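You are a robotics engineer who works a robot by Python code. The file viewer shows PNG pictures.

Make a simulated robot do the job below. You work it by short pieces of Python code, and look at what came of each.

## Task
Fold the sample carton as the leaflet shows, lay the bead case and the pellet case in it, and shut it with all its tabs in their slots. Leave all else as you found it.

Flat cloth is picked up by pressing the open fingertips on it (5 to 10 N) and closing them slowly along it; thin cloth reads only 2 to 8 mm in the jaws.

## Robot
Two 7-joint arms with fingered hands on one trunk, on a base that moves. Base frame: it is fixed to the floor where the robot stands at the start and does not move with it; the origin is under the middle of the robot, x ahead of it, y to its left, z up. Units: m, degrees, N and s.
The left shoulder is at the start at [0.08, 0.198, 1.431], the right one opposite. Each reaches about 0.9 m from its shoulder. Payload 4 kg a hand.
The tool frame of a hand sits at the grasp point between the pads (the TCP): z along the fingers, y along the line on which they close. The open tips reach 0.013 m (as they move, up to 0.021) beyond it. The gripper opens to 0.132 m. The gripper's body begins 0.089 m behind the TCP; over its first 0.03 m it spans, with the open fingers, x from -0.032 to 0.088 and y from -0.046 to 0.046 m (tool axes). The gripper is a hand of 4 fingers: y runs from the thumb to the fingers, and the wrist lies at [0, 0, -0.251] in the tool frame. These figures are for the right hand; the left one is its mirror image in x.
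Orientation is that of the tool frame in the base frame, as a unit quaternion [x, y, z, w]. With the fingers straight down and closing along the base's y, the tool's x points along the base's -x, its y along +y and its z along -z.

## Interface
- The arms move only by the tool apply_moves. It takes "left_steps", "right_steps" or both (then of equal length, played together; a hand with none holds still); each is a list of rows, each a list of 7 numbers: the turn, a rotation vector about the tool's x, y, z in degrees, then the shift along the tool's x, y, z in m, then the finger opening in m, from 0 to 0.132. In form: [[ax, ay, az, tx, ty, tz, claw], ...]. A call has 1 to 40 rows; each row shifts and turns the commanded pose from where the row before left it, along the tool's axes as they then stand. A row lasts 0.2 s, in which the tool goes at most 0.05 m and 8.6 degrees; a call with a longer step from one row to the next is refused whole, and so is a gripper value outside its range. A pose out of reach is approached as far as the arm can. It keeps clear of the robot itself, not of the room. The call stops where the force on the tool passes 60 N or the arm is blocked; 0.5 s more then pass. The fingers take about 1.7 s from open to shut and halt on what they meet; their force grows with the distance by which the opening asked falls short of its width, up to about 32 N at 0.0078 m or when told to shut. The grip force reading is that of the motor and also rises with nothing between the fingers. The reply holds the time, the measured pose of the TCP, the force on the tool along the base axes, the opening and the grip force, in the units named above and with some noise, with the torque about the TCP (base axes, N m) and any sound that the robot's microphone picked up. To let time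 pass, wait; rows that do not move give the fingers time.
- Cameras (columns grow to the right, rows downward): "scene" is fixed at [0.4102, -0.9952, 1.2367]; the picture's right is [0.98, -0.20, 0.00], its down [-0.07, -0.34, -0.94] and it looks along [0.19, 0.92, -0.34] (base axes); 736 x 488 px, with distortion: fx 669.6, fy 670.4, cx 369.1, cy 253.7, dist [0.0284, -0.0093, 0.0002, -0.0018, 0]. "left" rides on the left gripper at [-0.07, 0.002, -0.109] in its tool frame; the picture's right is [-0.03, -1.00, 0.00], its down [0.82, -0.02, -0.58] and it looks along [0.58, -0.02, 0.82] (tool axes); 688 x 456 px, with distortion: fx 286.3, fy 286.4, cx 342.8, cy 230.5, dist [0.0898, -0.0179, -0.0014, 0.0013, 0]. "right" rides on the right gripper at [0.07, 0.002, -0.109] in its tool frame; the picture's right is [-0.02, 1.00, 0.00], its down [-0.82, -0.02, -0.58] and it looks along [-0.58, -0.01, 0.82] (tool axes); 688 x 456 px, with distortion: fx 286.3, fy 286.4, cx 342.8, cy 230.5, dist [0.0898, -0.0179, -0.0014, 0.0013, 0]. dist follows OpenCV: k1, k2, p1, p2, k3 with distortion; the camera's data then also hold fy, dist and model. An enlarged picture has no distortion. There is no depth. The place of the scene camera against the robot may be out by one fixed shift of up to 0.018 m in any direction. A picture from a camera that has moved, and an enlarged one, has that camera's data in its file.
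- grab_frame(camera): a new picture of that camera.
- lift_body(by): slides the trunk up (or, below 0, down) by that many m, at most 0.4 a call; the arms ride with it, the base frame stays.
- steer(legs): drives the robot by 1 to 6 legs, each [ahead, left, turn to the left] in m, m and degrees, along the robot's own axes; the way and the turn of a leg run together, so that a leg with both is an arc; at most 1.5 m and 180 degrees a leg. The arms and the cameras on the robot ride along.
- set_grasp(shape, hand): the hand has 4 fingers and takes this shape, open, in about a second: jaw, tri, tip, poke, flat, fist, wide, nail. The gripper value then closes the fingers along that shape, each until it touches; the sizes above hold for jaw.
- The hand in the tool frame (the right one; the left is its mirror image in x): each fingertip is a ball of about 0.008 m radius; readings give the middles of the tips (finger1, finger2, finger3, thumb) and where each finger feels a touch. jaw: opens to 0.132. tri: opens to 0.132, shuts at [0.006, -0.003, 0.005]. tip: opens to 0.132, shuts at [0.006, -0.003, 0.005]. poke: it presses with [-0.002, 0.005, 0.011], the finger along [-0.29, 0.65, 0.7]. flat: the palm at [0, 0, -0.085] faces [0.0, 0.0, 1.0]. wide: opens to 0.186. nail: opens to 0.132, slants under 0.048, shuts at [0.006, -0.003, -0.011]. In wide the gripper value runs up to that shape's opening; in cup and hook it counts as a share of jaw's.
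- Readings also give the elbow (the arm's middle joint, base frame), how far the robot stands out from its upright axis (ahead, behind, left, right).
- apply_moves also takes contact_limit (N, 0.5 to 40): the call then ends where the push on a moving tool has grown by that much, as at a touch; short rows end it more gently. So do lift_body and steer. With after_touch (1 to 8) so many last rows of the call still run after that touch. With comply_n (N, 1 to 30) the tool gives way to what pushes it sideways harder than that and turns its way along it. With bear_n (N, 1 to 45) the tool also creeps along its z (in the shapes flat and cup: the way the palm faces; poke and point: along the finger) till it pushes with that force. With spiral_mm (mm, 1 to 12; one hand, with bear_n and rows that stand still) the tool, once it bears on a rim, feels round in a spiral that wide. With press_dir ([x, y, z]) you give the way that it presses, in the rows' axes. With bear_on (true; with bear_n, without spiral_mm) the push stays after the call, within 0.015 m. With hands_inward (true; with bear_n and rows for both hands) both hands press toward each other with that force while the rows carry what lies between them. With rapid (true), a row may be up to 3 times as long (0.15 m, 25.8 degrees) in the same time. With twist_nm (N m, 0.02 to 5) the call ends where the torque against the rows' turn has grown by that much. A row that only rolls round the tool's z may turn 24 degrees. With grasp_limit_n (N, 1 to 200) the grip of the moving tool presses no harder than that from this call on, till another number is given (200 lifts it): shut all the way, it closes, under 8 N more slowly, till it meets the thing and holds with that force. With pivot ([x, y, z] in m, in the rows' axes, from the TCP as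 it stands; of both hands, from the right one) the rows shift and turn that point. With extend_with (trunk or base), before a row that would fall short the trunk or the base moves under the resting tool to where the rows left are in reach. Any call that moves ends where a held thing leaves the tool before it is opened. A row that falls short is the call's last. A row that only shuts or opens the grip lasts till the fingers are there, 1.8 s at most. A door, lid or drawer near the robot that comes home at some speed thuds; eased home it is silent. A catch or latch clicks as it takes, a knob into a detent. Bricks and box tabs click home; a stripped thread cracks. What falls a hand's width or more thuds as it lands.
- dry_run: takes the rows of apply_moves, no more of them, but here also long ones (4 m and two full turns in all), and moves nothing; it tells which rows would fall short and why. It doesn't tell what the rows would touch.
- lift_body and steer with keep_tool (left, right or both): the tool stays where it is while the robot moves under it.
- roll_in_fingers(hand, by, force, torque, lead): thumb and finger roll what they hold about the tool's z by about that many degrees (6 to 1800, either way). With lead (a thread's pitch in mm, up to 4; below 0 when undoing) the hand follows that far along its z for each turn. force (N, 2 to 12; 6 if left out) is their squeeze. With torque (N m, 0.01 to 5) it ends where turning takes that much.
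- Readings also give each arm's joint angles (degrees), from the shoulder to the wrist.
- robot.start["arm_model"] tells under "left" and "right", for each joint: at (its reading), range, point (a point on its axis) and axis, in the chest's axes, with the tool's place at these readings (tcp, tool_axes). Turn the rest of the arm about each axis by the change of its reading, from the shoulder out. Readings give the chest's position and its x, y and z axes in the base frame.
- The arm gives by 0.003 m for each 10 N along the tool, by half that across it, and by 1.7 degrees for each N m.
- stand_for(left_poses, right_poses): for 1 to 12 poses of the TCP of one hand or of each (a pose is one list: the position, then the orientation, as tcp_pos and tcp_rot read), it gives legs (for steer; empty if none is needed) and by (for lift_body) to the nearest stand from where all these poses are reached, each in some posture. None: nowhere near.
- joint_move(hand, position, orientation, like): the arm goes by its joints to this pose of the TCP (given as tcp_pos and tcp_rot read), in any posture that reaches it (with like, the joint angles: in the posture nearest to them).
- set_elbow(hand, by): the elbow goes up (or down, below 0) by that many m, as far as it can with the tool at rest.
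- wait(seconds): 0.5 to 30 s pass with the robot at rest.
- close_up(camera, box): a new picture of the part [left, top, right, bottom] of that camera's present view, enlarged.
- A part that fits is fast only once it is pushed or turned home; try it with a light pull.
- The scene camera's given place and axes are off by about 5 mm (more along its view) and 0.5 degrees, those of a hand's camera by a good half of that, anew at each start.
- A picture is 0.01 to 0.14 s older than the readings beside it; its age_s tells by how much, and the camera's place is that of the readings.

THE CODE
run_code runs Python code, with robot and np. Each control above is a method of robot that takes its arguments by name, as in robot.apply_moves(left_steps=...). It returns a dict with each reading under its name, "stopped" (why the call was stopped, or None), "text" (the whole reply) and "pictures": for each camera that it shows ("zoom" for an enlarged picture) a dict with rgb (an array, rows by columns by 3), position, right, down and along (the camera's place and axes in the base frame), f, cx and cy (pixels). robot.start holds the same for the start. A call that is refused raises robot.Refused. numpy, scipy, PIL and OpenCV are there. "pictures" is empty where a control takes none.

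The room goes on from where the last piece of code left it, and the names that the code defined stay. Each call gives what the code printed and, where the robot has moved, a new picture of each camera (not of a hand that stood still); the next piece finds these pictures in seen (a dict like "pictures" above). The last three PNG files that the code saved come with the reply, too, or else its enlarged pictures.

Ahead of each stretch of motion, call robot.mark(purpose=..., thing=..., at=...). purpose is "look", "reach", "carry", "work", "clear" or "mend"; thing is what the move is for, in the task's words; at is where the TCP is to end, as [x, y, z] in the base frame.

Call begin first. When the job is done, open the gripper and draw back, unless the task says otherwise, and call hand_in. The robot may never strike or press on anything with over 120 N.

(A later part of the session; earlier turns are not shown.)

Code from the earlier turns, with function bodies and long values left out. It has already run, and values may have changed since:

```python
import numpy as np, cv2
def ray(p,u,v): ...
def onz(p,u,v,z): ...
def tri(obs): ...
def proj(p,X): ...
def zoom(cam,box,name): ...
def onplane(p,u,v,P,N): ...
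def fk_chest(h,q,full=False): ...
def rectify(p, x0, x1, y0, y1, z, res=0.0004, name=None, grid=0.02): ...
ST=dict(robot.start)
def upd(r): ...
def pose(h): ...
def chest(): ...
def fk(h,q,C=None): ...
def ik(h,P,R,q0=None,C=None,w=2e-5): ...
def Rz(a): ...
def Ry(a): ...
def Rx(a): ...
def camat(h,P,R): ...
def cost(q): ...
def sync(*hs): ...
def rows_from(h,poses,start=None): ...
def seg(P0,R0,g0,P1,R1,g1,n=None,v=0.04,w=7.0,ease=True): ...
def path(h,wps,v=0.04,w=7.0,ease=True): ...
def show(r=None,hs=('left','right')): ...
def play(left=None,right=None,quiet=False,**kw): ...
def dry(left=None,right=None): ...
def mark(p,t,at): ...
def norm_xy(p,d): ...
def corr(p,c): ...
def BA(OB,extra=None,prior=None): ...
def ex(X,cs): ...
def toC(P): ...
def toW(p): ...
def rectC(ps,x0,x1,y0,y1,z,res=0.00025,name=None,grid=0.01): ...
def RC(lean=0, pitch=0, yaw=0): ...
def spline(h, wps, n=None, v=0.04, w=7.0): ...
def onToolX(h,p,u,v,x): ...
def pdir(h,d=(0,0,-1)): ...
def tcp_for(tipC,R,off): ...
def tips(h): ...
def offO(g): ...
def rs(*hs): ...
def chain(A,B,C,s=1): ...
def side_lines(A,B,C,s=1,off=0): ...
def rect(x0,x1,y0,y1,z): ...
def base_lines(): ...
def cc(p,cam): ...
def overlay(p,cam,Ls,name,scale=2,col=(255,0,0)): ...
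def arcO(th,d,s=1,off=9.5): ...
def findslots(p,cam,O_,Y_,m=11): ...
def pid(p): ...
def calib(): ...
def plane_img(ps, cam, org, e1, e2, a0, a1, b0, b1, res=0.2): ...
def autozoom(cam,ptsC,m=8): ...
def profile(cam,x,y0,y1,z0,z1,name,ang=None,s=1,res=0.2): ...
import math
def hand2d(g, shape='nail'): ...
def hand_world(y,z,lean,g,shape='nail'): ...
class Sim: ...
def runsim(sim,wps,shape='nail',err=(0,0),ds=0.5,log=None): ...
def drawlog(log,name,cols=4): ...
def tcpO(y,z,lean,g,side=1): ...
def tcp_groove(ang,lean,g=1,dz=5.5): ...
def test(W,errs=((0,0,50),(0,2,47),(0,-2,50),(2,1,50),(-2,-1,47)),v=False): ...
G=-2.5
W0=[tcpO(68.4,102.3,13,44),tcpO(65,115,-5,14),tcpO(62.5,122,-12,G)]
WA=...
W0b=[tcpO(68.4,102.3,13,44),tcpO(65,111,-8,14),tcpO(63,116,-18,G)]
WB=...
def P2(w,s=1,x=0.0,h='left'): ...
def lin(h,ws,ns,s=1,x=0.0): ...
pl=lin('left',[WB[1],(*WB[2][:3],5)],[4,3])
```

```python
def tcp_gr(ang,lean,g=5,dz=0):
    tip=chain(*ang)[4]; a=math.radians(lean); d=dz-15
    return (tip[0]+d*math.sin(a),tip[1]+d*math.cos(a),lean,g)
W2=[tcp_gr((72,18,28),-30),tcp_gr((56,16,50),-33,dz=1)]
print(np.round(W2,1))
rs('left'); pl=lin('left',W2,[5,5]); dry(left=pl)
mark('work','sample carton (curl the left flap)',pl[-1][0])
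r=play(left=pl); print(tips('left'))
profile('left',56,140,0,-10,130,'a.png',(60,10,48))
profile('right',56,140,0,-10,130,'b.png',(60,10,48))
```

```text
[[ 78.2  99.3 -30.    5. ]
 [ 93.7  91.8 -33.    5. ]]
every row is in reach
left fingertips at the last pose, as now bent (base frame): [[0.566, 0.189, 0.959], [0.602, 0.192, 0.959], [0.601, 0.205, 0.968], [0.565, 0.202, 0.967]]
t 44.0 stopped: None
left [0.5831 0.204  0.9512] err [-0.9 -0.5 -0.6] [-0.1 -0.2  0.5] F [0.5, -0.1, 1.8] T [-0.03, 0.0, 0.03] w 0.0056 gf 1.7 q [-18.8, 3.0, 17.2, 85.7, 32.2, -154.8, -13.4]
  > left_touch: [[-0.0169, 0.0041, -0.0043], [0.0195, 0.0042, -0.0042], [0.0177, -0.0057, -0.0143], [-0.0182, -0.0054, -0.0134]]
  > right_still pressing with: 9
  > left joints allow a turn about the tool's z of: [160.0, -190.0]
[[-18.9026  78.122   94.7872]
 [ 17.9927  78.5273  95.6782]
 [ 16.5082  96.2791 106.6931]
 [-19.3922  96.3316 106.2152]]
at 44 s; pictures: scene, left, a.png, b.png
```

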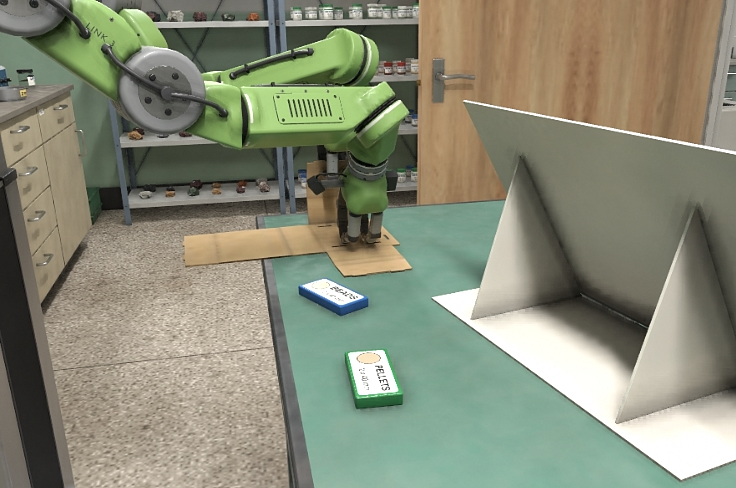

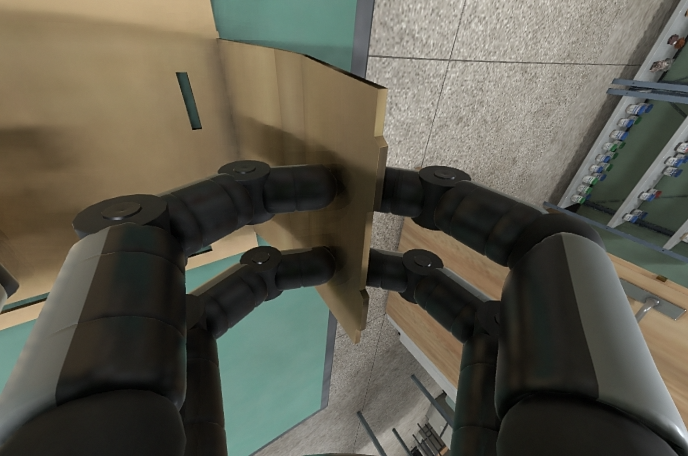

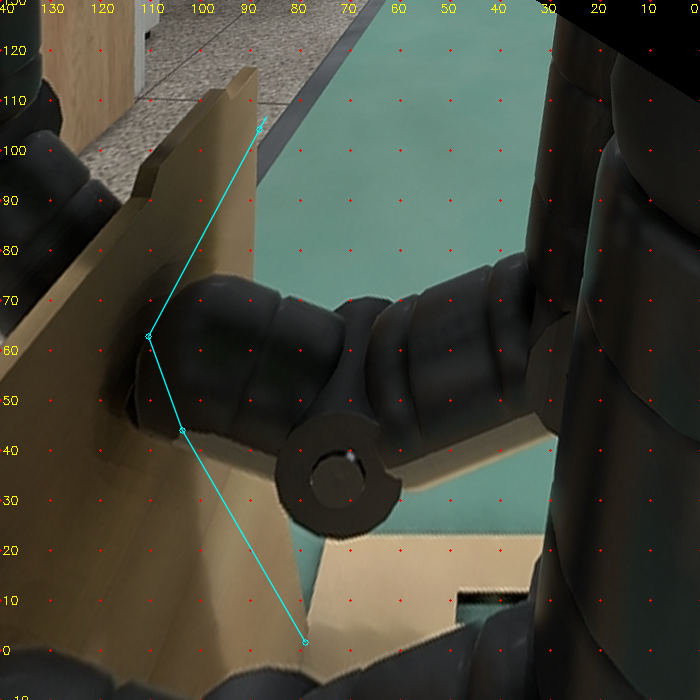

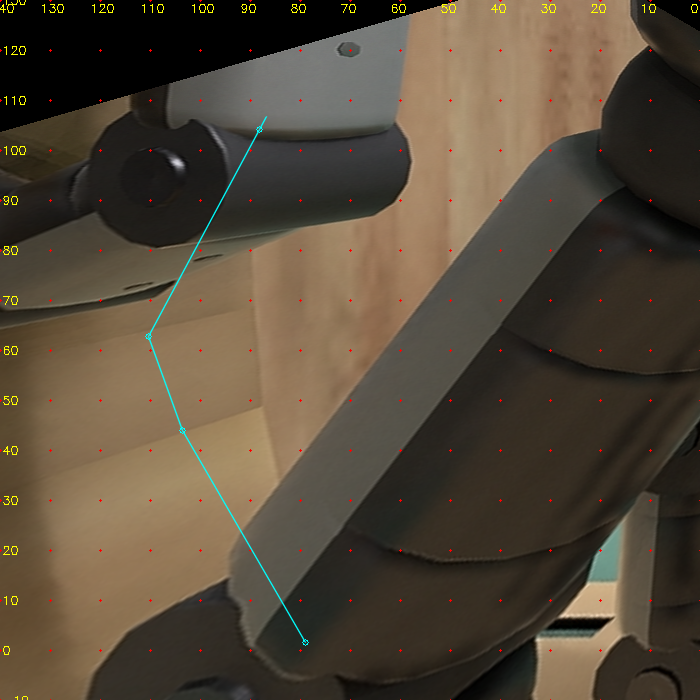

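```python
print(ST['left_fingertips'],toC(pose('left')[0]))
def onpanel(ang,d,off=0):
    c=chain(*ang); ph=math.radians(sum(ang)); e=np.array([math.cos(ph),math.sin(ph)]); n_=np.array([e[1],-e[0]])
    return c[2]+d*e+off*n_   # off>0: the outer face side
def tcp_pinch(ang,d,lean,g=-6):
    p=onpanel(ang,d); a=math.radians(lean); return (p[0]-11*math.sin(a),p[1]-11*math.cos(a),lean,g)
def tcpOp(ang,d,lean,g,side=1,off=9.5): return tcpO(*onpanel(ang,d,off),lean,g,side)
WP=[(93.3,91.2,-33,5),tcp_pinch((62,16,36),32,-34),tcp_pinch((42,19,58),32,-38),tcp_pinch((18,20,86),32,-41),
    tcpOp((28,12,82),34,-34,26),tcpOp((60,12,85),35,-15,30),tcpOp((85,12,85),35,0,30),tcpOp((103,12,85),35,10,26),
    tcpOp((88,-2,68),35,18,34,off=14),tcpOp((88,-2,68),36,22,44,side=-1,off=14),tcpOp((92,14,86),36,20,44,side=-1),tcpOp((92,45,88),36,14,44,side=-1),tcpOp((91,70,88),35,8,44,side=-1),tcpOp((90,84,90),33,3,36,side=-1),tcpOp((90,90,91),33,0,22,side=-1)]
def test2(W,th,tp,errs=((0,0,50),(0,2,50),(0,-2,50),(2,1,50),(-2,-1,50)),v=None,**kw):
    for ey,ez,L3 in errs:
        sim=Sim(th,tp,LEN=(49,20,L3),**kw); log=[]
        res=runsim(sim,W,err=(ey,ez),log=log,ds=0.8)
        print((ey,ez,L3),' '.join('%d/%d/%d'%tuple(x[0]) for x in res),np.degrees(sim.tp).round(0),res[-1][1])
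        if v and (ey,ez)==(0,0): drawlog(log,v,4)
    return res
res=test2(WP,[79,4,6],[79,0,0],v='a.png',errs=((0,0,50),(0,2,50),(-2,-1,50)))
```

```text
[[-0.0181, 0.0106, -0.0112], [0.0188, 0.0101, -0.0118], [0.0175, -0.0108, -0.0114], [-0.0184, -0.0109, -0.0109]] [-0.0009  0.0933  0.0912]
(0, 0, 50) 67/11/32 47/8/63 24/7/94 39/1/81 56/12/90 78/13/91 94/20/92 78/4/80 78/4/80 88/15/90 90/40/93 84/63/93 80/77/94 87/76/102 [78. 65. 86.] [58.0, 6.0]
(0, 2, 50) 67/10/31 47/8/61 24/7/93 40/0/78 57/12/86 80/12/87 97/16/89 81/0/77 81/0/77 90/12/89 93/39/91 86/64/92 83/78/92 88/79/100 [81. 67. 84.] [58.0, 5.0]
(-2, -1, 50) 68/12/30 49/8/64 25/8/97 40/1/86 55/11/93 43/0/84 43/0/84 43/0/84 22/-9/77 12/-1/88 14/-4/81 11/-6/80 13/-5/80 20/-1/84 [21.  0. 84.] [133.0, 74.0]
at 44 s; pictures: a.png
```

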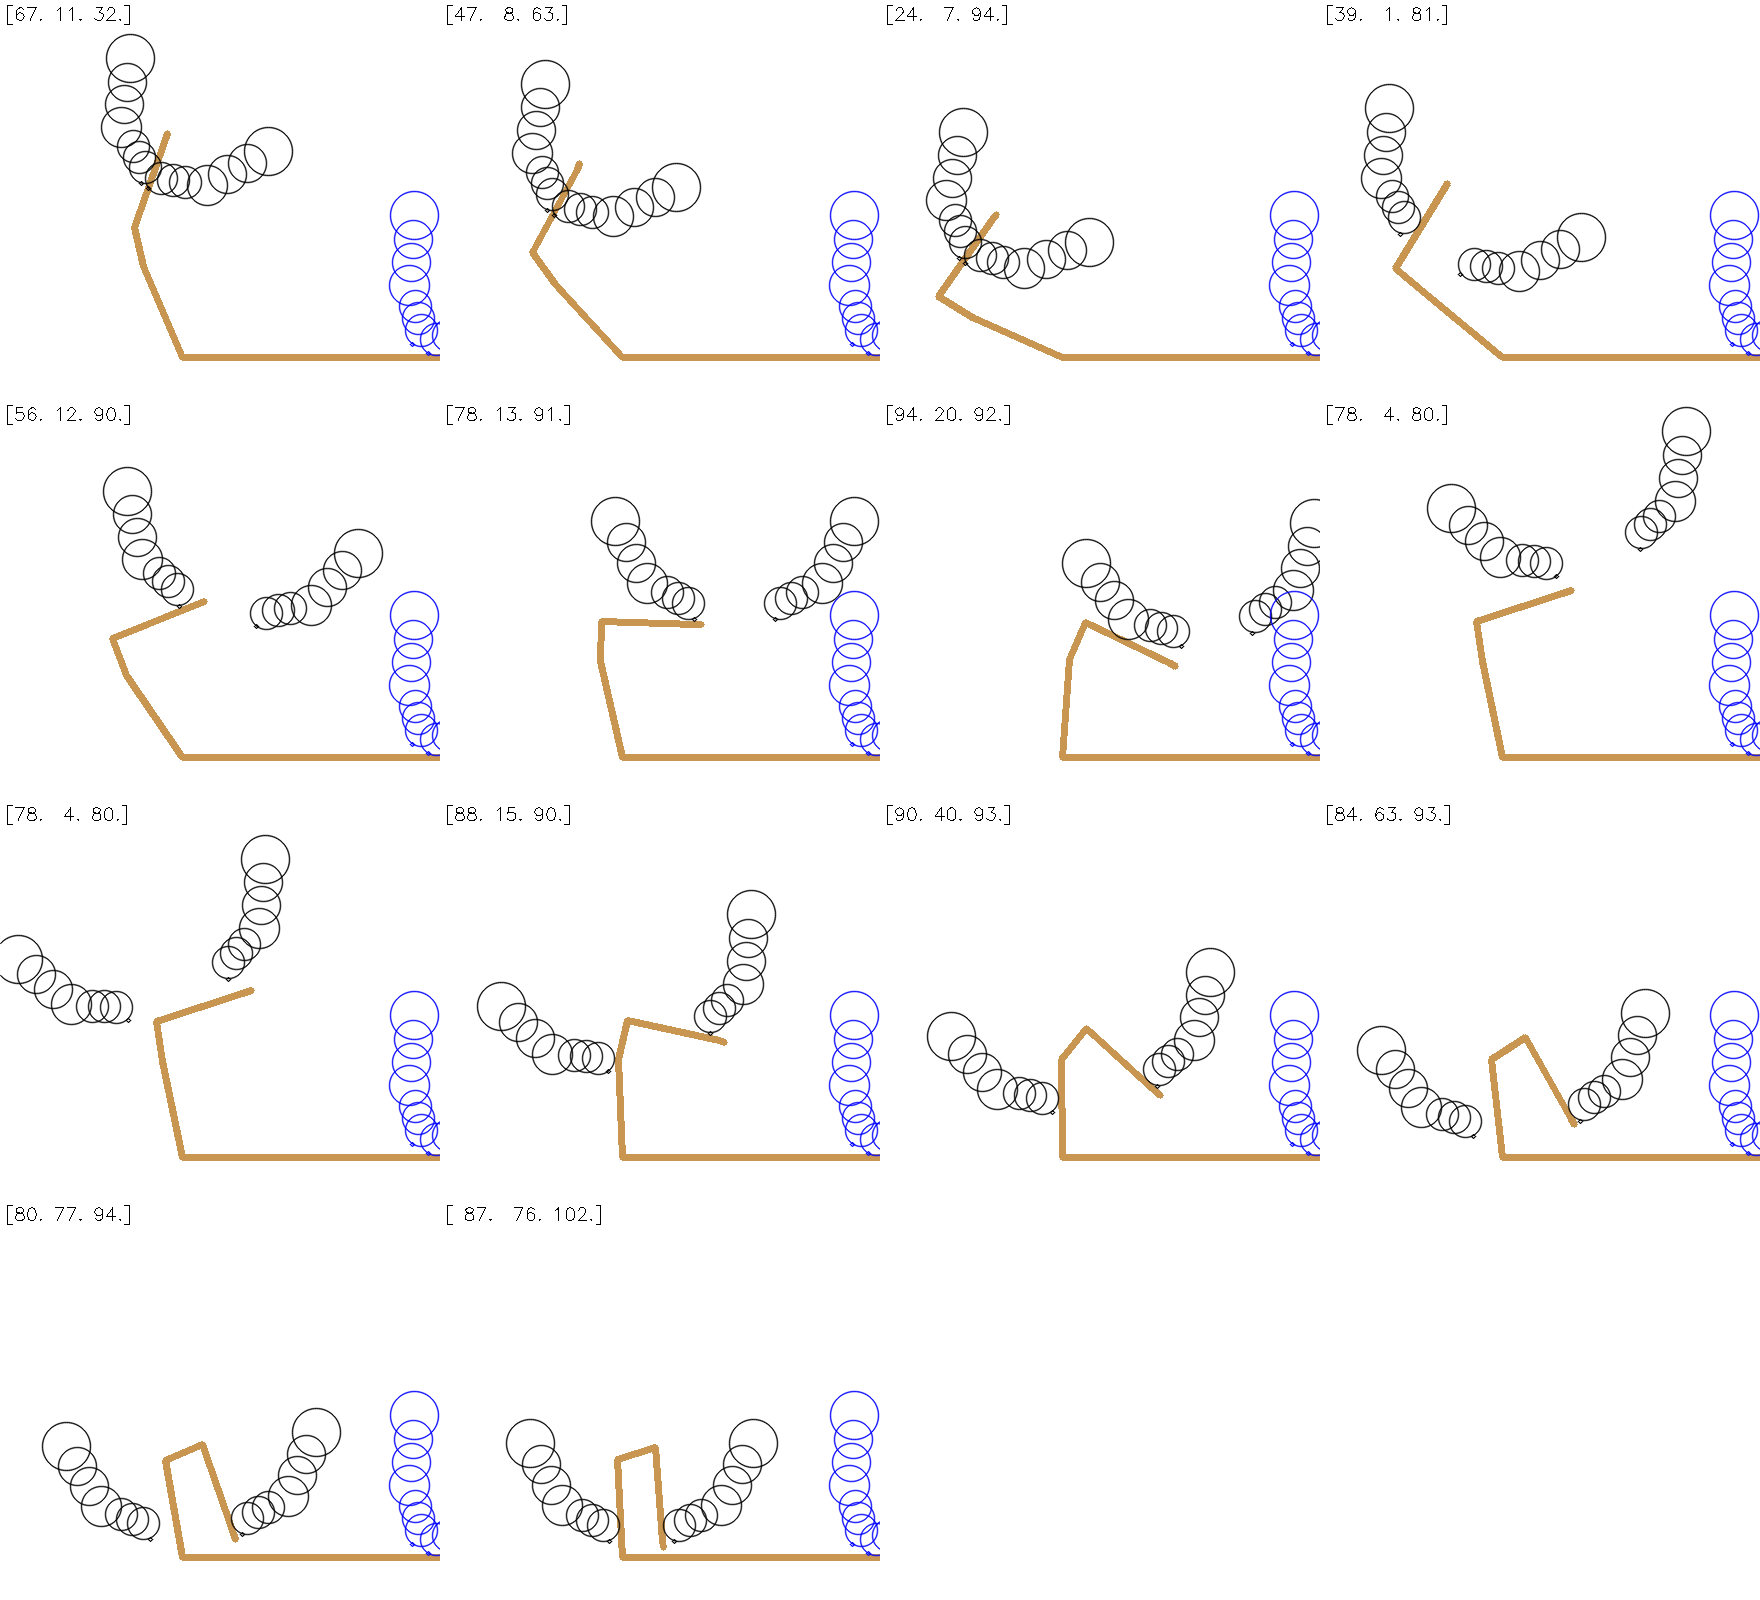

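```python
def tcp_pinch2(ang,d,lean,up=14):
    p=onpanel(ang,d); a=math.radians(lean); return (p[0]-up*math.sin(a),p[1]-up*math.cos(a),lean,0)
W3=[(94.5,87.5,-33,0),tcp_pinch2((62,16,36),32,-35),tcp_pinch2((42,19,58),32,-38),tcp_pinch2((23,20,81),32,-40)]
print(np.round(W3,1))
rs('left'); pl=lin('left',W3,[2,3,4,4]); dry(left=pl)
mark('work','sample carton (bend the left inner wall)',pl[-1][0])
r=play(left=pl); print(tips('left'),ST['left_fingertips'])
profile('left',56,170,30,-10,110,'a.png',(28,8,87))
profile('right',56,170,30,-10,110,'b.png',(28,8,87))
```

```text
[[ 94.5  87.5 -33.    0. ]
 [101.2  82.1 -35.    0. ]
 [118.2  68.7 -38.    0. ]
 [129.8  50.1 -40.    0. ]]
every row is in reach
left fingertips at the last pose, as now bent (base frame): [[0.565, 0.225, 0.912], [0.601, 0.227, 0.913], [0.6, 0.243, 0.926], [0.564, 0.241, 0.926]]
t 47.2 stopped: None
left [0.5813 0.2394 0.9124] err [-0.3 -1.2  2.3] [-0.1 -0.2  0.2] F [0.4, -2.5, 0.9] T [-0.12, 0.21, 0.01] w 0.0016 gf 32.0 q [-17.4, 5.5, 9.1, 81.9, 14.1, -138.9, -24.3]
  > left_touch: [[-0.0179, 0.0029, -0.005], [0.0188, 0.0034, -0.006], [0.0181, -0.0005, -0.0082], [-0.0192, -0.0009, -0.01]]
  > right_still pressing with: 9
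  > left joints allow a turn about the tool's z of: [140.0, -190.0]
[[-18.453  114.1092  54.9156]
 [ 17.9428 113.9769  56.2792]
 [ 18.0724 124.8107  66.2407]
 [-18.728  124.9147  66.1559]] [[-0.0181, 0.0095, -0.0113], [0.0183, 0.0089, -0.0124], [0.0185, -0.0058, -0.0131], [-0.0183, -0.006, -0.013]]
at 47 s; pictures: scene, left, a.png, b.png
```

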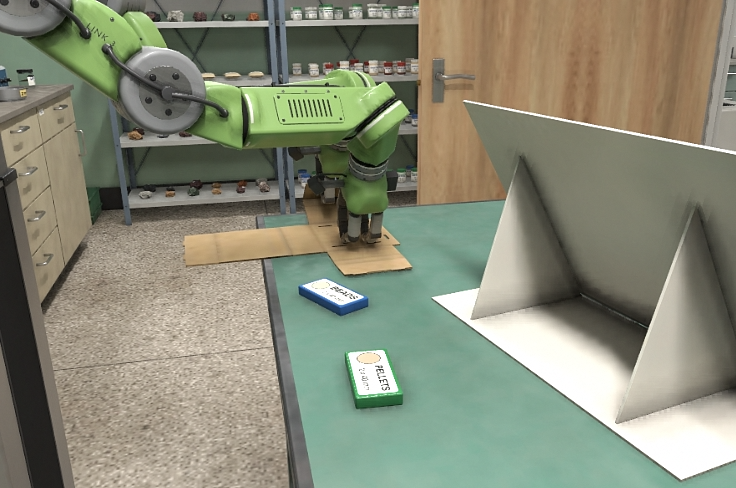

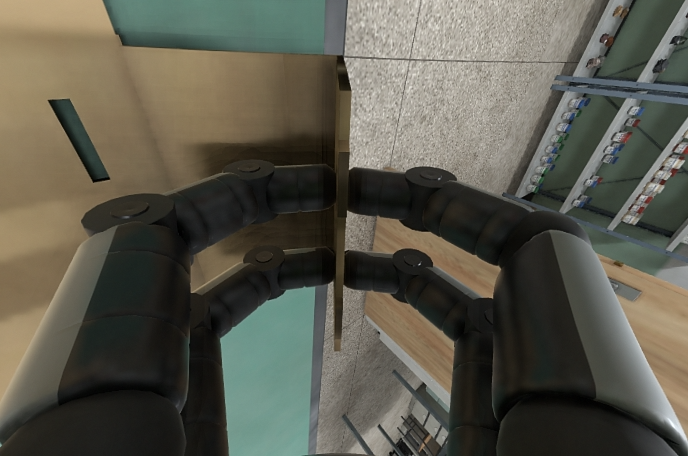

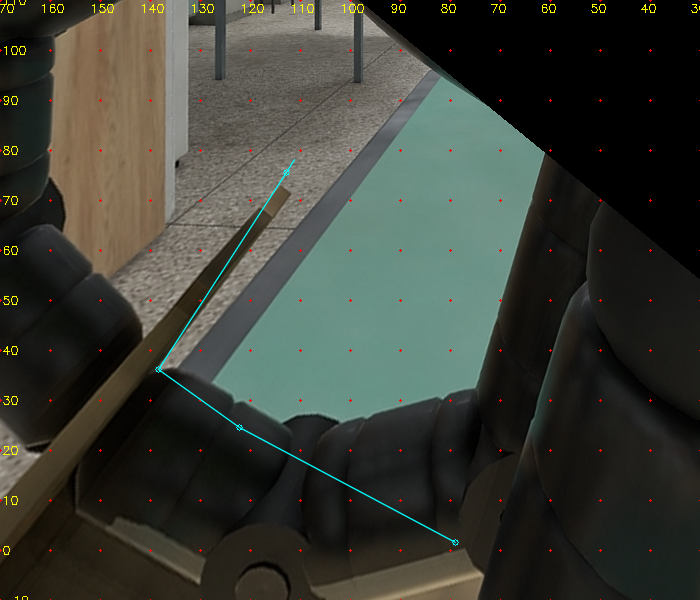

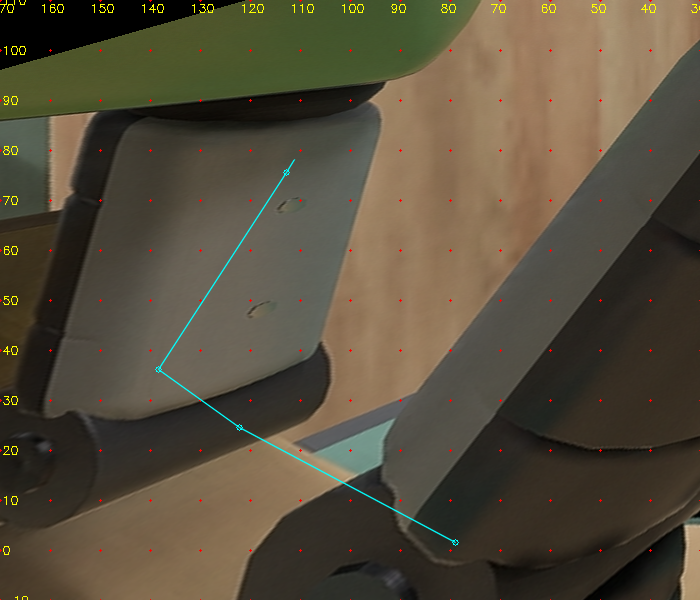

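```python
RHc=hand_world(-47,17,-30,-7,'jaw'); 
a_=math.radians(-30); RHc=np.vstack([RHc]+[[[-47+35*math.cos(a_)+h_*math.sin(a_),17-35*math.sin(a_)+h_*math.cos(a_),13]] for h_ in range(55,140,10)])
def clear(log): return [round(float((np.hypot(c[:,None,0]-RHc[None,:,0],c[:,None,1]-RHc[None,:,1])-c[:,None,2]-RHc[None,:,2]).min())) for th,c in log]
WQ=[(128.3,51,-40,-4),tcpOp((36,9,83),31,-33,24),tcpOp((58,12,86),29,-20,28),tcpOp((78,13,87),28,-6,22),tcpOp((94,14,87),28,3,12),
    tcpOp((80,2,73),24,12,30,off=15),tcpOp((80,2,73),30,22,44,side=-1,off=15),tcpOp((90,15,87),30,20,44,side=-1),tcpOp((92,45,88),30,13,44,side=-1),tcpOp((92,70,88),30,6,40,side=-1),tcpOp((91,84,90),30,2,29,side=-1),tcpOp((90,90,90),30,0,22,side=-1)]
res=test2(WQ,[26,14,89],[42,0,73],v='a.png')
sim=Sim([26,14,89],[42,0,73]); log=[]; runsim(sim,WQ,log=log,ds=2); print(clear(log)); print(np.round(WQ,1))
```

```text
(0, 0, 50) 41/4/82 64/11/84 86/10/83 103/10/83 86/0/76 86/0/76 98/12/87 96/45/88 90/68/89 87/82/89 90/83/96 [87. 69. 80.] [58.0, 3.0]
(0, 2, 50) 44/3/77 65/9/79 84/9/80 101/10/81 85/0/74 85/0/74 96/12/84 96/45/85 89/69/86 85/84/86 90/83/96 [85. 69. 80.] [58.0, 3.0]
(0, -2, 50) 39/5/86 62/13/88 87/13/88 106/12/85 90/0/79 90/0/79 101/12/89 98/46/90 92/67/91 90/81/91 91/82/97 [90. 68. 81.] [58.0, 3.0]
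(2, 1, 50) 44/2/75 65/9/78 89/6/71 97/62/-14 81/46/2 69/40/-2 82/46/2 82/46/2 82/46/2 82/46/2 86/46/2 [81. 46.  2.] [33.0, 100.0]
(-2, -1, 50) 39/5/88 63/11/88 88/10/87 96/11/89 80/0/80 80/0/80 94/12/90 91/38/93 86/60/94 87/70/98 95/65/111 [80. 54. 95.] [57.0, 7.0]
[48, 18, 14, 9, 43, 78, 44, 28, 20, 25, 27]
[[128.3  51.  -40.   -4. ]
 [110.4  54.6 -33.   24. ]
 [ 72.3  64.5 -20.   28. ]
 [ 43.4  67.   -6.   22. ]
 [ 25.3  61.1   3.   12. ]
 [ 50.1  87.3  12.   30. ]
 [ 93.1  74.4  22.   44. ]
 [ 66.9  52.3  20.   44. ]
 [ 61.5  32.1  13.   44. ]
 [ 65.8  17.8   6.   40. ]
 [ 68.2  11.4   2.   29. ]
 [ 68.5   9.5   0.   22. ]]
at 47 s; pictures: a.png
```

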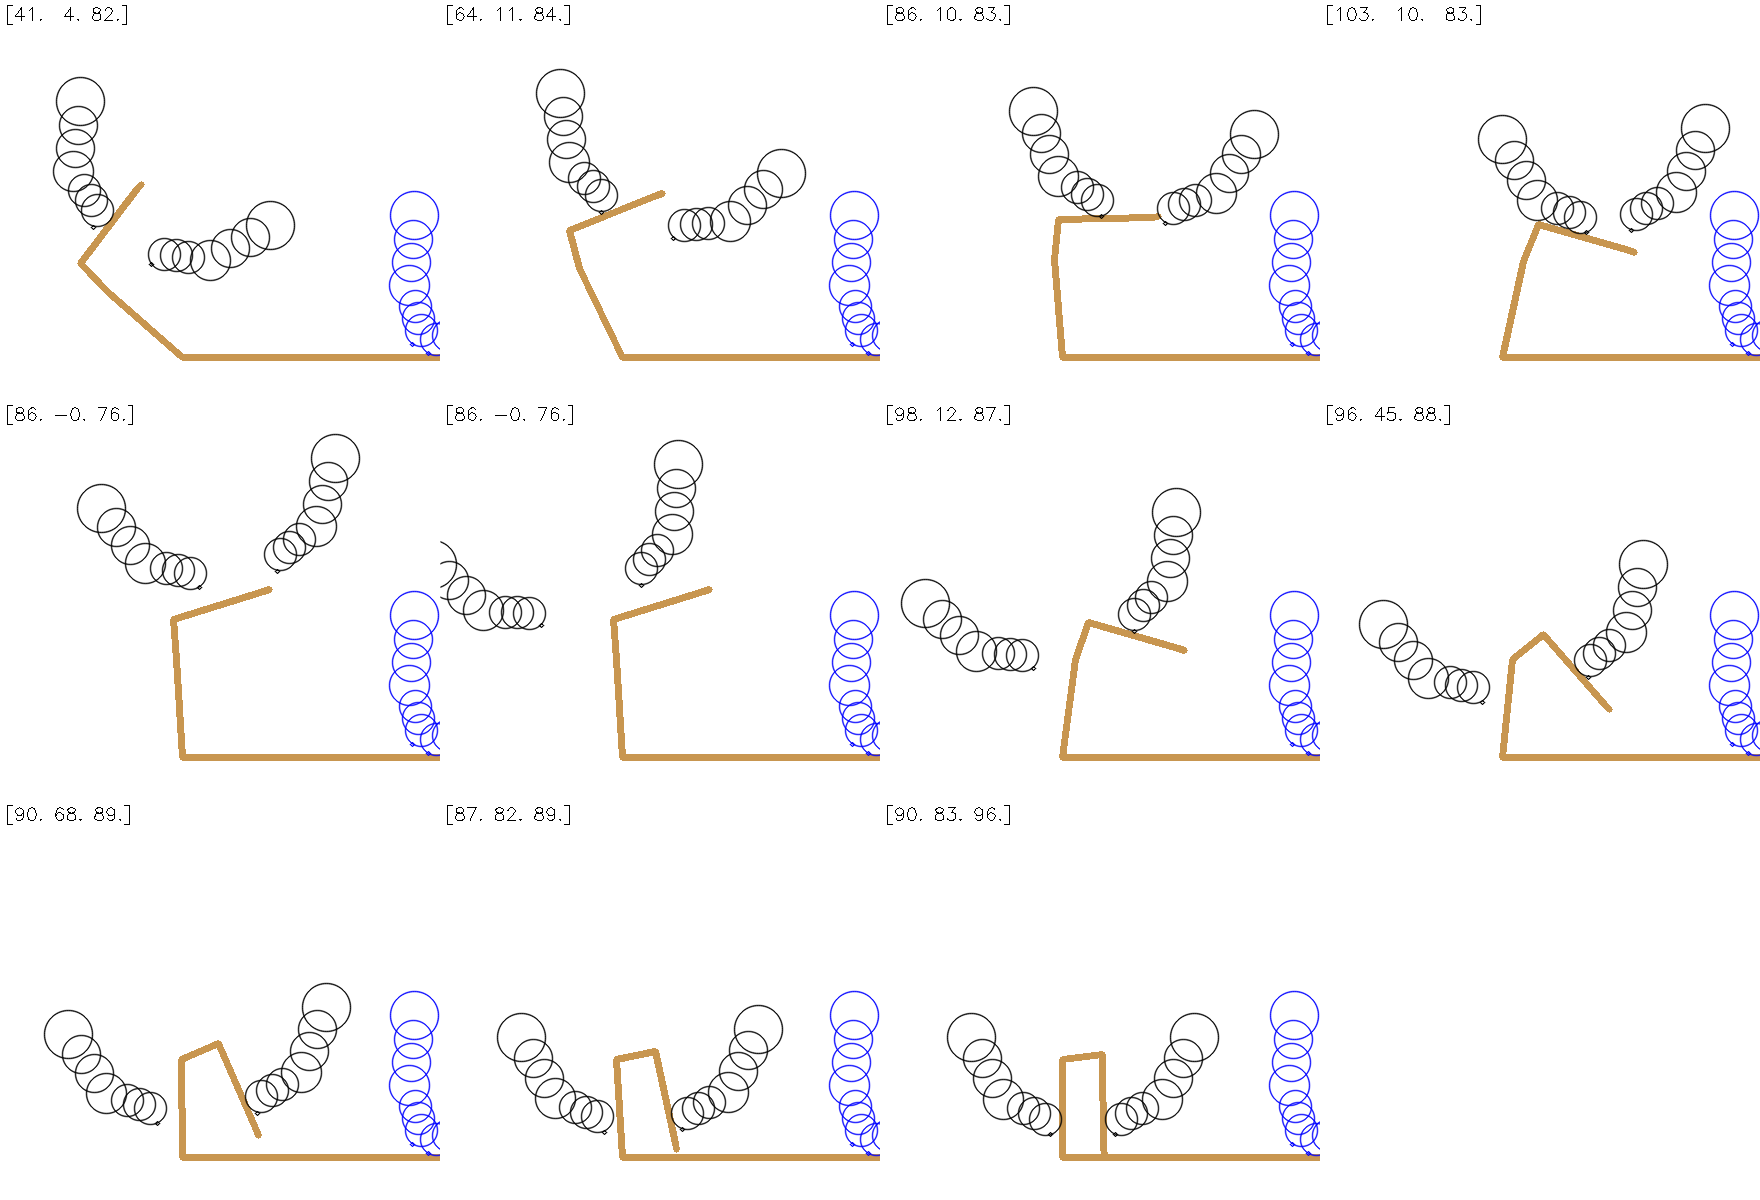

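```python
WR=[(128.3,51,-40,-4),tcpOp((36,9,83),31,-33,28),tcpOp((58,12,86),29,-15,38),tcpOp((83,12,86),28,11,40),
    tcpOp((74,2,73),22,18,44,off=14),tcpOp((75,2,73),30,22,44,side=-1,off=16)]
res=test2(WR,[26,14,89],[42,0,73])
sim=Sim([26,14,89],[42,0,73]); log=[]; runsim(sim,WR,log=log,ds=2); print(clear(log)); print(np.round(WR,1))
rs('left'); pl=lin('left',WR[1:],[4,5,5,3,4]); dry(left=pl)
```

```text
(0, 0, 50) 42/4/82 65/11/84 89/10/84 73/0/77 73/0/77 [73.  0. 77.] [55.0, 92.0]
(0, 2, 50) 44/3/77 65/9/80 86/10/82 70/0/75 55/1/82 [70.  0. 75.] [81.0, 91.0]
(0, -2, 50) 39/4/86 63/13/89 93/9/85 78/0/79 78/0/79 [78.  0. 79.] [48.0, 89.0]
(2, 1, 50) 45/2/75 66/10/79 92/9/78 76/0/73 76/0/73 [76.  0. 73.] [53.0, 94.0]
(-2, -1, 50) 40/5/88 64/11/89 83/11/89 68/1/82 55/1/88 [68.  0. 81.] [77.0, 87.0]
[45, 14, 10, 47, 86]
[[128.3  51.  -40.   -4. ]
 [108.7  53.5 -33.   28. ]
 [ 65.9  64.7 -15.   38. ]
 [ 25.5  73.6  11.   40. ]
 [ 53.8  90.1  18.   44. ]
 [101.9  75.7  22.   44. ]]
every row is in reach
left fingertips at the last pose, as now bent (base frame): [[0.566, 0.209, 0.947], [0.602, 0.211, 0.948], [0.601, 0.226, 0.944], [0.565, 0.223, 0.943]]
at 47 s; pictures: scene
```

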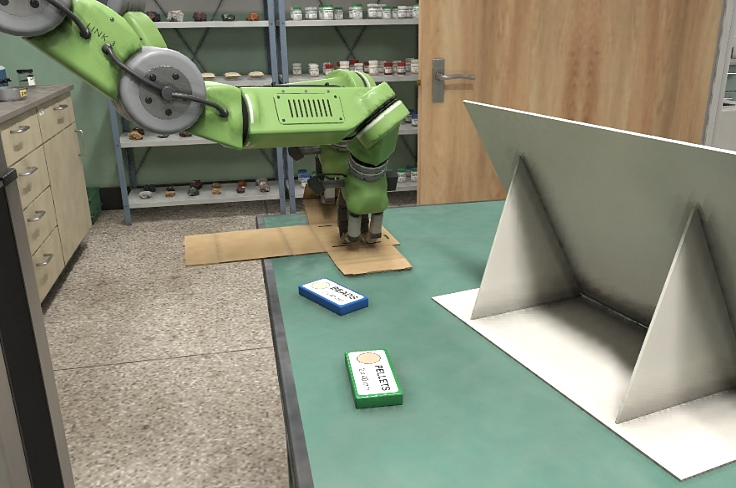

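```python
WR=[(128.3,51,-40,-4),tcpOp((36,9,83),31,-33,28),tcpOp((58,12,86),29,-15,38),tcpOp((85,12,86),28,11,40),tcpOp((76,2,73),24,20,44,off=19)]
pl=lin('left',WR[1:],[4,5,5,3])
mark('work','sample carton (raise the left wall)',pl[-1][0])
r=play(left=pl); print(tips('left'))
profile('left',56,140,0,-10,110,'a.png',(75,0,76))
profile('right',56,140,0,-10,110,'b.png',(75,0,76))
```

```text
t 51.3 stopped: None
left [0.5878 0.1649 0.9548] err [ 1.   2.7 -2. ] [ 0.1 -0.1  0.4] F [-0.4, 0.3, 0.3] T [-0.01, 0.02, -0.01] w 0.0434 gf 0.2 q [8.0, -5.4, 25.7, 90.7, 78.1, -143.7, -29.5]
  > left_touch: [-, -, -, [-0.0231, -0.0255, -0.0028]]
  > right_still pressing with: 9
  > left joints allow a turn about the tool's z of: [150.0, -220.0]
[[-16.3363  29.0181 115.8972]
 [ 19.1611  29.5622 115.5256]
 [ 18.3615  85.5228  95.322 ]
 [-17.2361  85.2009  94.5487]]
at 51 s; pictures: scene, left, a.png, b.png
```

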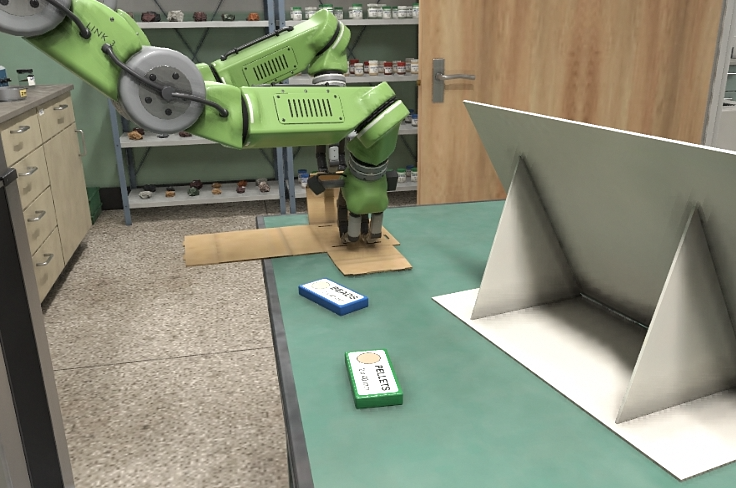

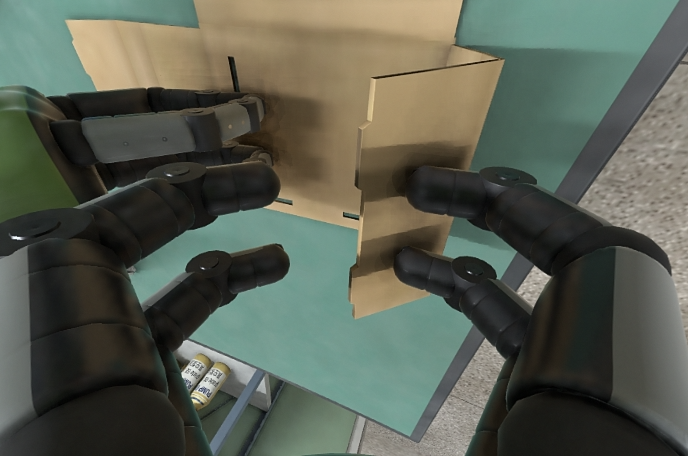

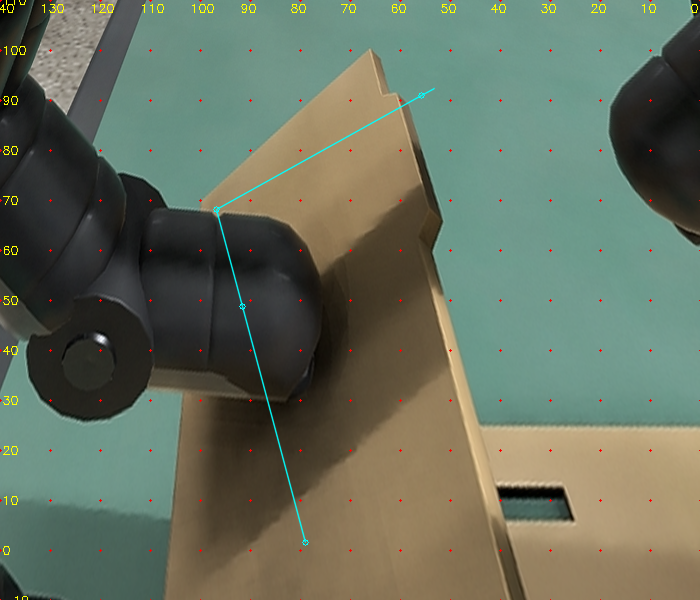

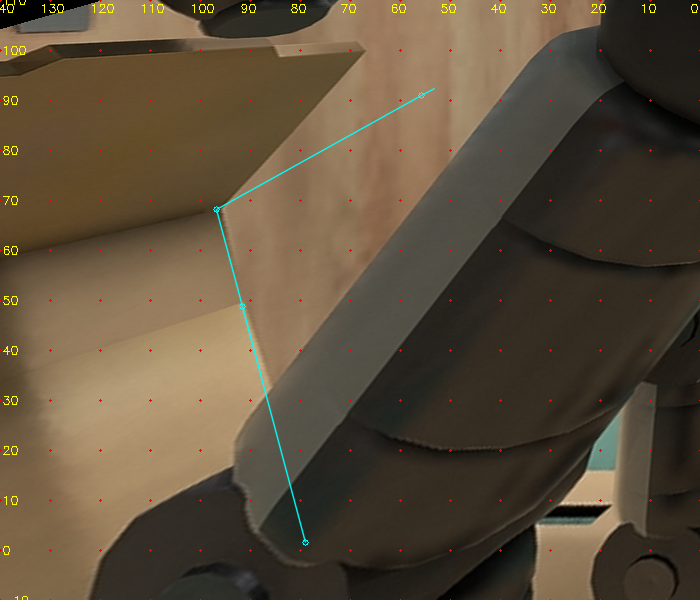

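```python
def test3(W,th,tp,els=(16,26),errs=((0,0),(2,2),(-2,-2)),v=None):
    for el in els:
        for ey,ez in errs:
            sim=Sim(th,tp,el=el); log=[]
            res=runsim(sim,W,err=(ey,ez),log=log,ds=0.8)
            print(el,(ey,ez),' '.join('%d/%d/%d'%tuple(x[0]) for x in res),np.degrees(sim.tp).round(0),res[-1][1])
            if v and (ey,ez)==(0,0) and el==els[0]: drawlog(log,v,4); print(clear(log))
cur=tuple(toC(pose('left')[0])[1:]*1000)+(20,44)
I_=lambda ang,d,lean,g,off=10: tcpOp(ang,d,lean,g,side=-1,off=off)
WS=[cur,(80,98,23,44),I_((75,1,60),40,24,44,off=13),I_((86,10,72),39,22,44),I_((90,15,86),35,19,44),I_((90,20,100),31,16,44),I_((91,48,98),30,11,44),I_((91,72,94),30,5,40),I_((90,84,92),30,2,30),I_((90,88,90),30,0,25)]
print(np.round(WS,1)); test3(WS,[74,1,60],[74,0,59],v='a.png')
```

```text
[[53.9 94.8 20.  44. ]
 [80.  98.  23.  44. ]
 [99.7 83.1 24.  44. ]
 [68.  66.7 22.  44. ]
 [62.3 52.8 19.  44. ]
 [66.1 43.6 16.  44. ]
 [65.7 27.4 11.  44. ]
 [69.5 16.   5.  40. ]
 [69.6 11.6  2.  30. ]
 [68.5 10.6  0.  25. ]]
16 (0, 0) 74/0/59 59/5/71 79/12/77 83/15/90 82/15/104 82/24/116 74/8/104 78/8/104 87/8/104 [ 74.   8. 104.] [33.0, 54.0]
[79, 89, 52, 39, 39, 27, 23, 26, 26]
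16 (2, 2) 74/0/59 74/0/59 87/11/68 87/26/73 80/46/73 82/71/70 78/90/70 76/99/70 80/96/76 [74. 84. 60.] [52.0, 3.0]
16 (-2, -2) 74/0/59 59/6/73 81/12/77 85/16/89 81/31/92 83/55/88 79/71/89 81/76/92 90/72/101 [74. 61. 85.] [53.0, 7.0]
26 (0, 0) 74/0/59 59/5/71 81/14/74 83/22/83 82/25/96 87/38/104 81/55/105 78/64/105 86/56/115 [74. 38. 89.] [56.0, 14.0]
26 (2, 2) 74/0/59 74/0/59 87/11/68 88/22/79 83/35/83 84/65/78 79/83/77 77/93/78 82/90/85 [74. 67. 59.] [55.0, 4.0]
26 (-2, -2) 74/0/59 58/6/73 82/14/74 85/22/83 84/26/96 87/49/94 82/65/95 82/71/97 91/62/109 [74. 46. 83.] [54.0, 10.0]
at 51 s; pictures: a.png
```

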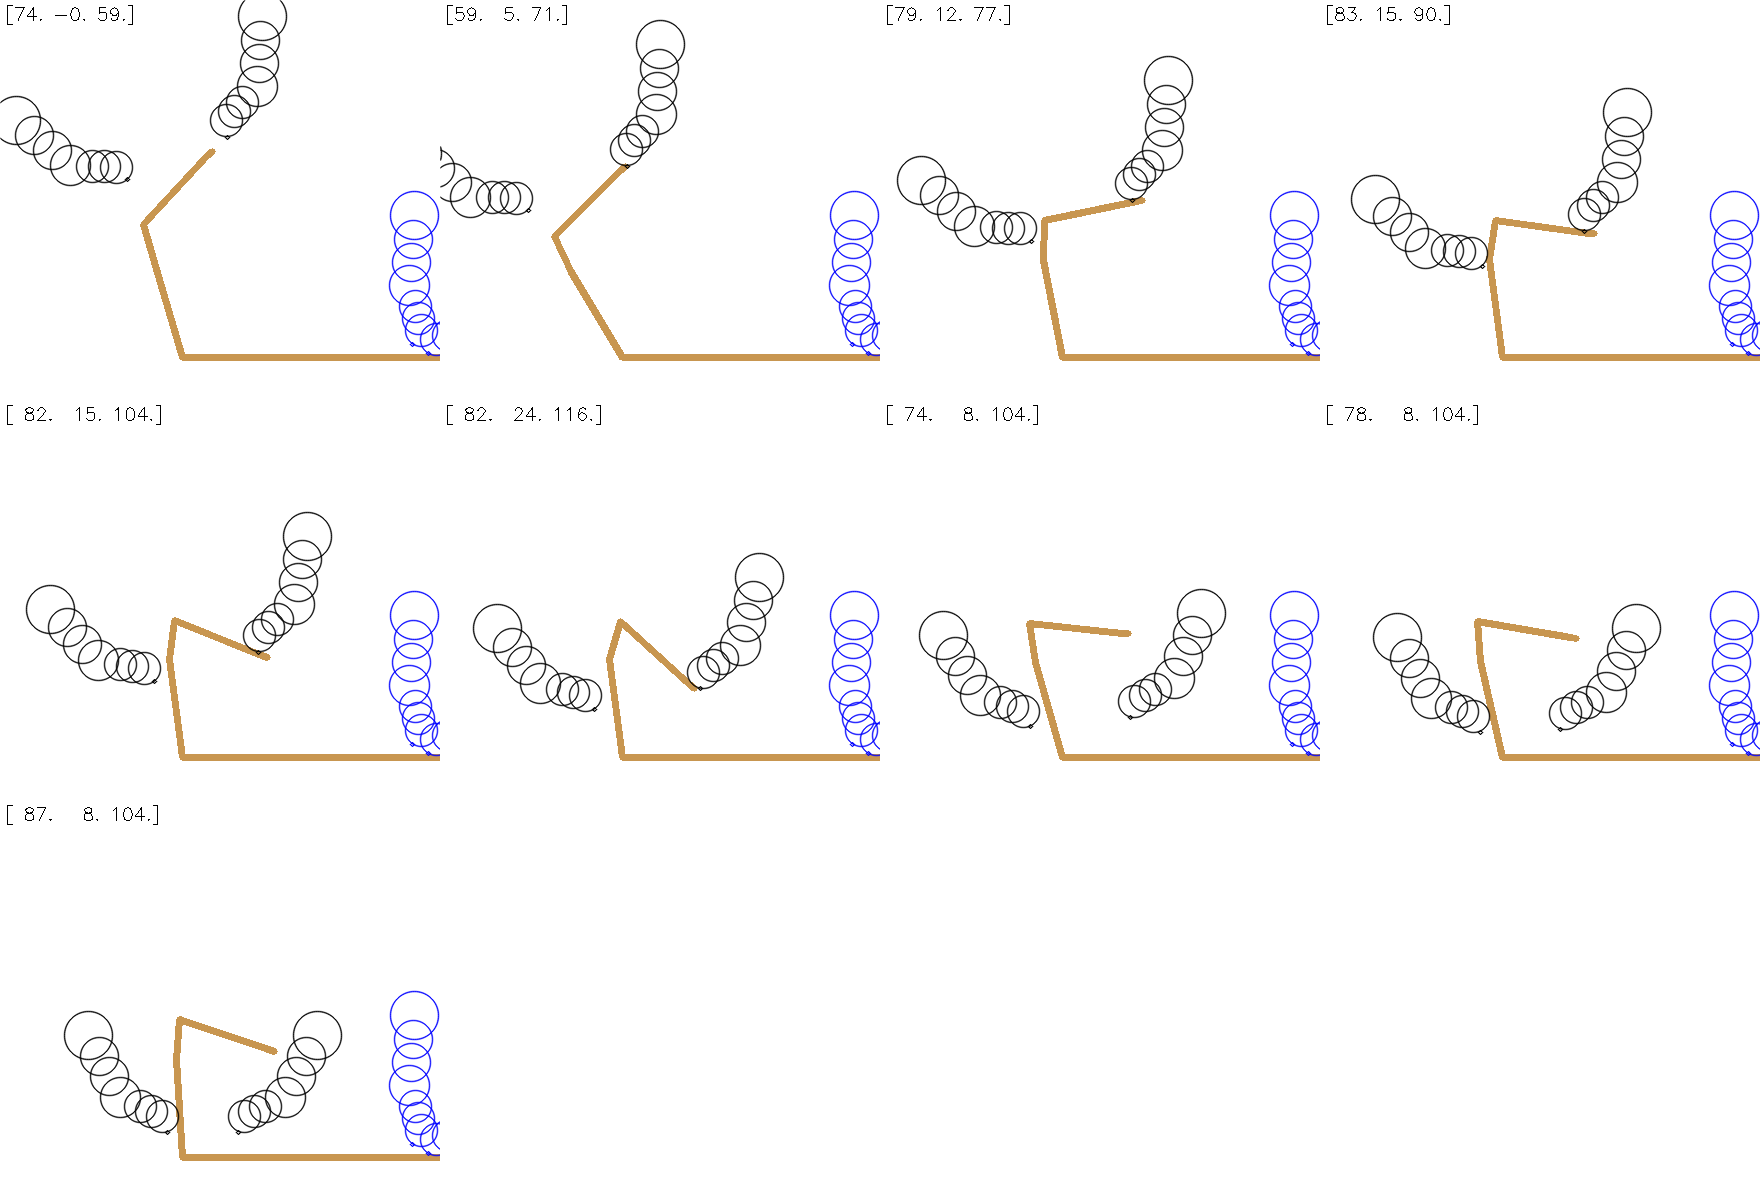

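```python
WS=[cur,(80,101,23,44),(102,93,24,44),I_((75,1,60),35,24,44,off=12),I_((86,10,72),35,22,44),I_((87,14,86),33,19,44),I_((87,20,97),31,17,44)]
print(np.round(WS,1)); test3(WS,[74,1,60],[74,0,59])
rs('left'); pl=spline('left',[P2(w) for w in WS[1:]],v=0.011); print(len(pl))
mark('work','sample carton (roll the left inner wall in)',pl[-1][0])
r=play(left=pl+[pl[-1]]*2); print(tips('left'))
profile('left',56,140,0,-10,110,'a.png',(85,20,95))
profile('right',56,140,0,-10,110,'b.png',(85,20,95))
```

```text
[[ 53.9  94.8  20.   44. ]
 [ 80.  101.   23.   44. ]
 [102.   93.   24.   44. ]
 [102.6  78.9  24.   44. ]
 [ 71.9  65.9  22.   44. ]
 [ 68.6  55.8  19.   44. ]
 [ 68.8  46.8  17.   44. ]]
16 (0, 0) 74/0/59 74/0/59 74/0/59 89/11/67 88/24/72 84/43/71 [74. 27. 59.] [24.0, 50.0]
16 (2, 2) 74/0/59 74/0/59 74/0/59 87/10/67 86/21/73 82/41/72 [74. 25. 59.] [27.0, 54.0]
16 (-2, -2) 74/0/59 74/0/59 75/1/60 91/12/68 91/25/72 87/45/70 [76. 29. 59.] [22.0, 46.0]
26 (0, 0) 74/0/59 74/0/59 74/0/59 89/11/67 89/21/78 87/34/81 [74.  8. 59.] [25.0, 49.0]
26 (2, 2) 74/0/59 74/0/59 74/0/59 87/10/67 87/20/78 85/31/83 [74.  5. 59.] [27.0, 53.0]
26 (-2, -2) 74/0/59 74/0/59 75/1/60 91/12/68 92/22/78 90/37/79 [74. 11. 59.] [22.0, 45.0]
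12
t 54.6 stopped: None
left [0.5843 0.1783 0.9091] err [-1.3 -1.4  2.3] [-0.  -0.1  0.5] F [0.3, 0.3, -0.8] T [0.0, -0.01, 0.02] w 0.0468 gf 7.5 q [8.1, -3.5, 18.9, 89.1, 66.0, -132.3, -41.0]
  > left_mean force: [0.33, 1.27, 1.02]
  > left_touch: [-, -, -, [-0.019, -0.0229, -0.0107]]
  > right_mean force: [-1.88, -0.72, 10.13]
  > right_still pressing with: 9
  > left joints allow a turn about the tool's z of: [130.0, -220.0]
[[-18.8881  41.5522  68.9216]
 [ 16.608   42.175   68.5496]
 [ 16.2859 100.4454  50.1663]
 [-19.9139 100.2726  49.9793]]
at 55 s; pictures: scene, left, a.png, b.png
```

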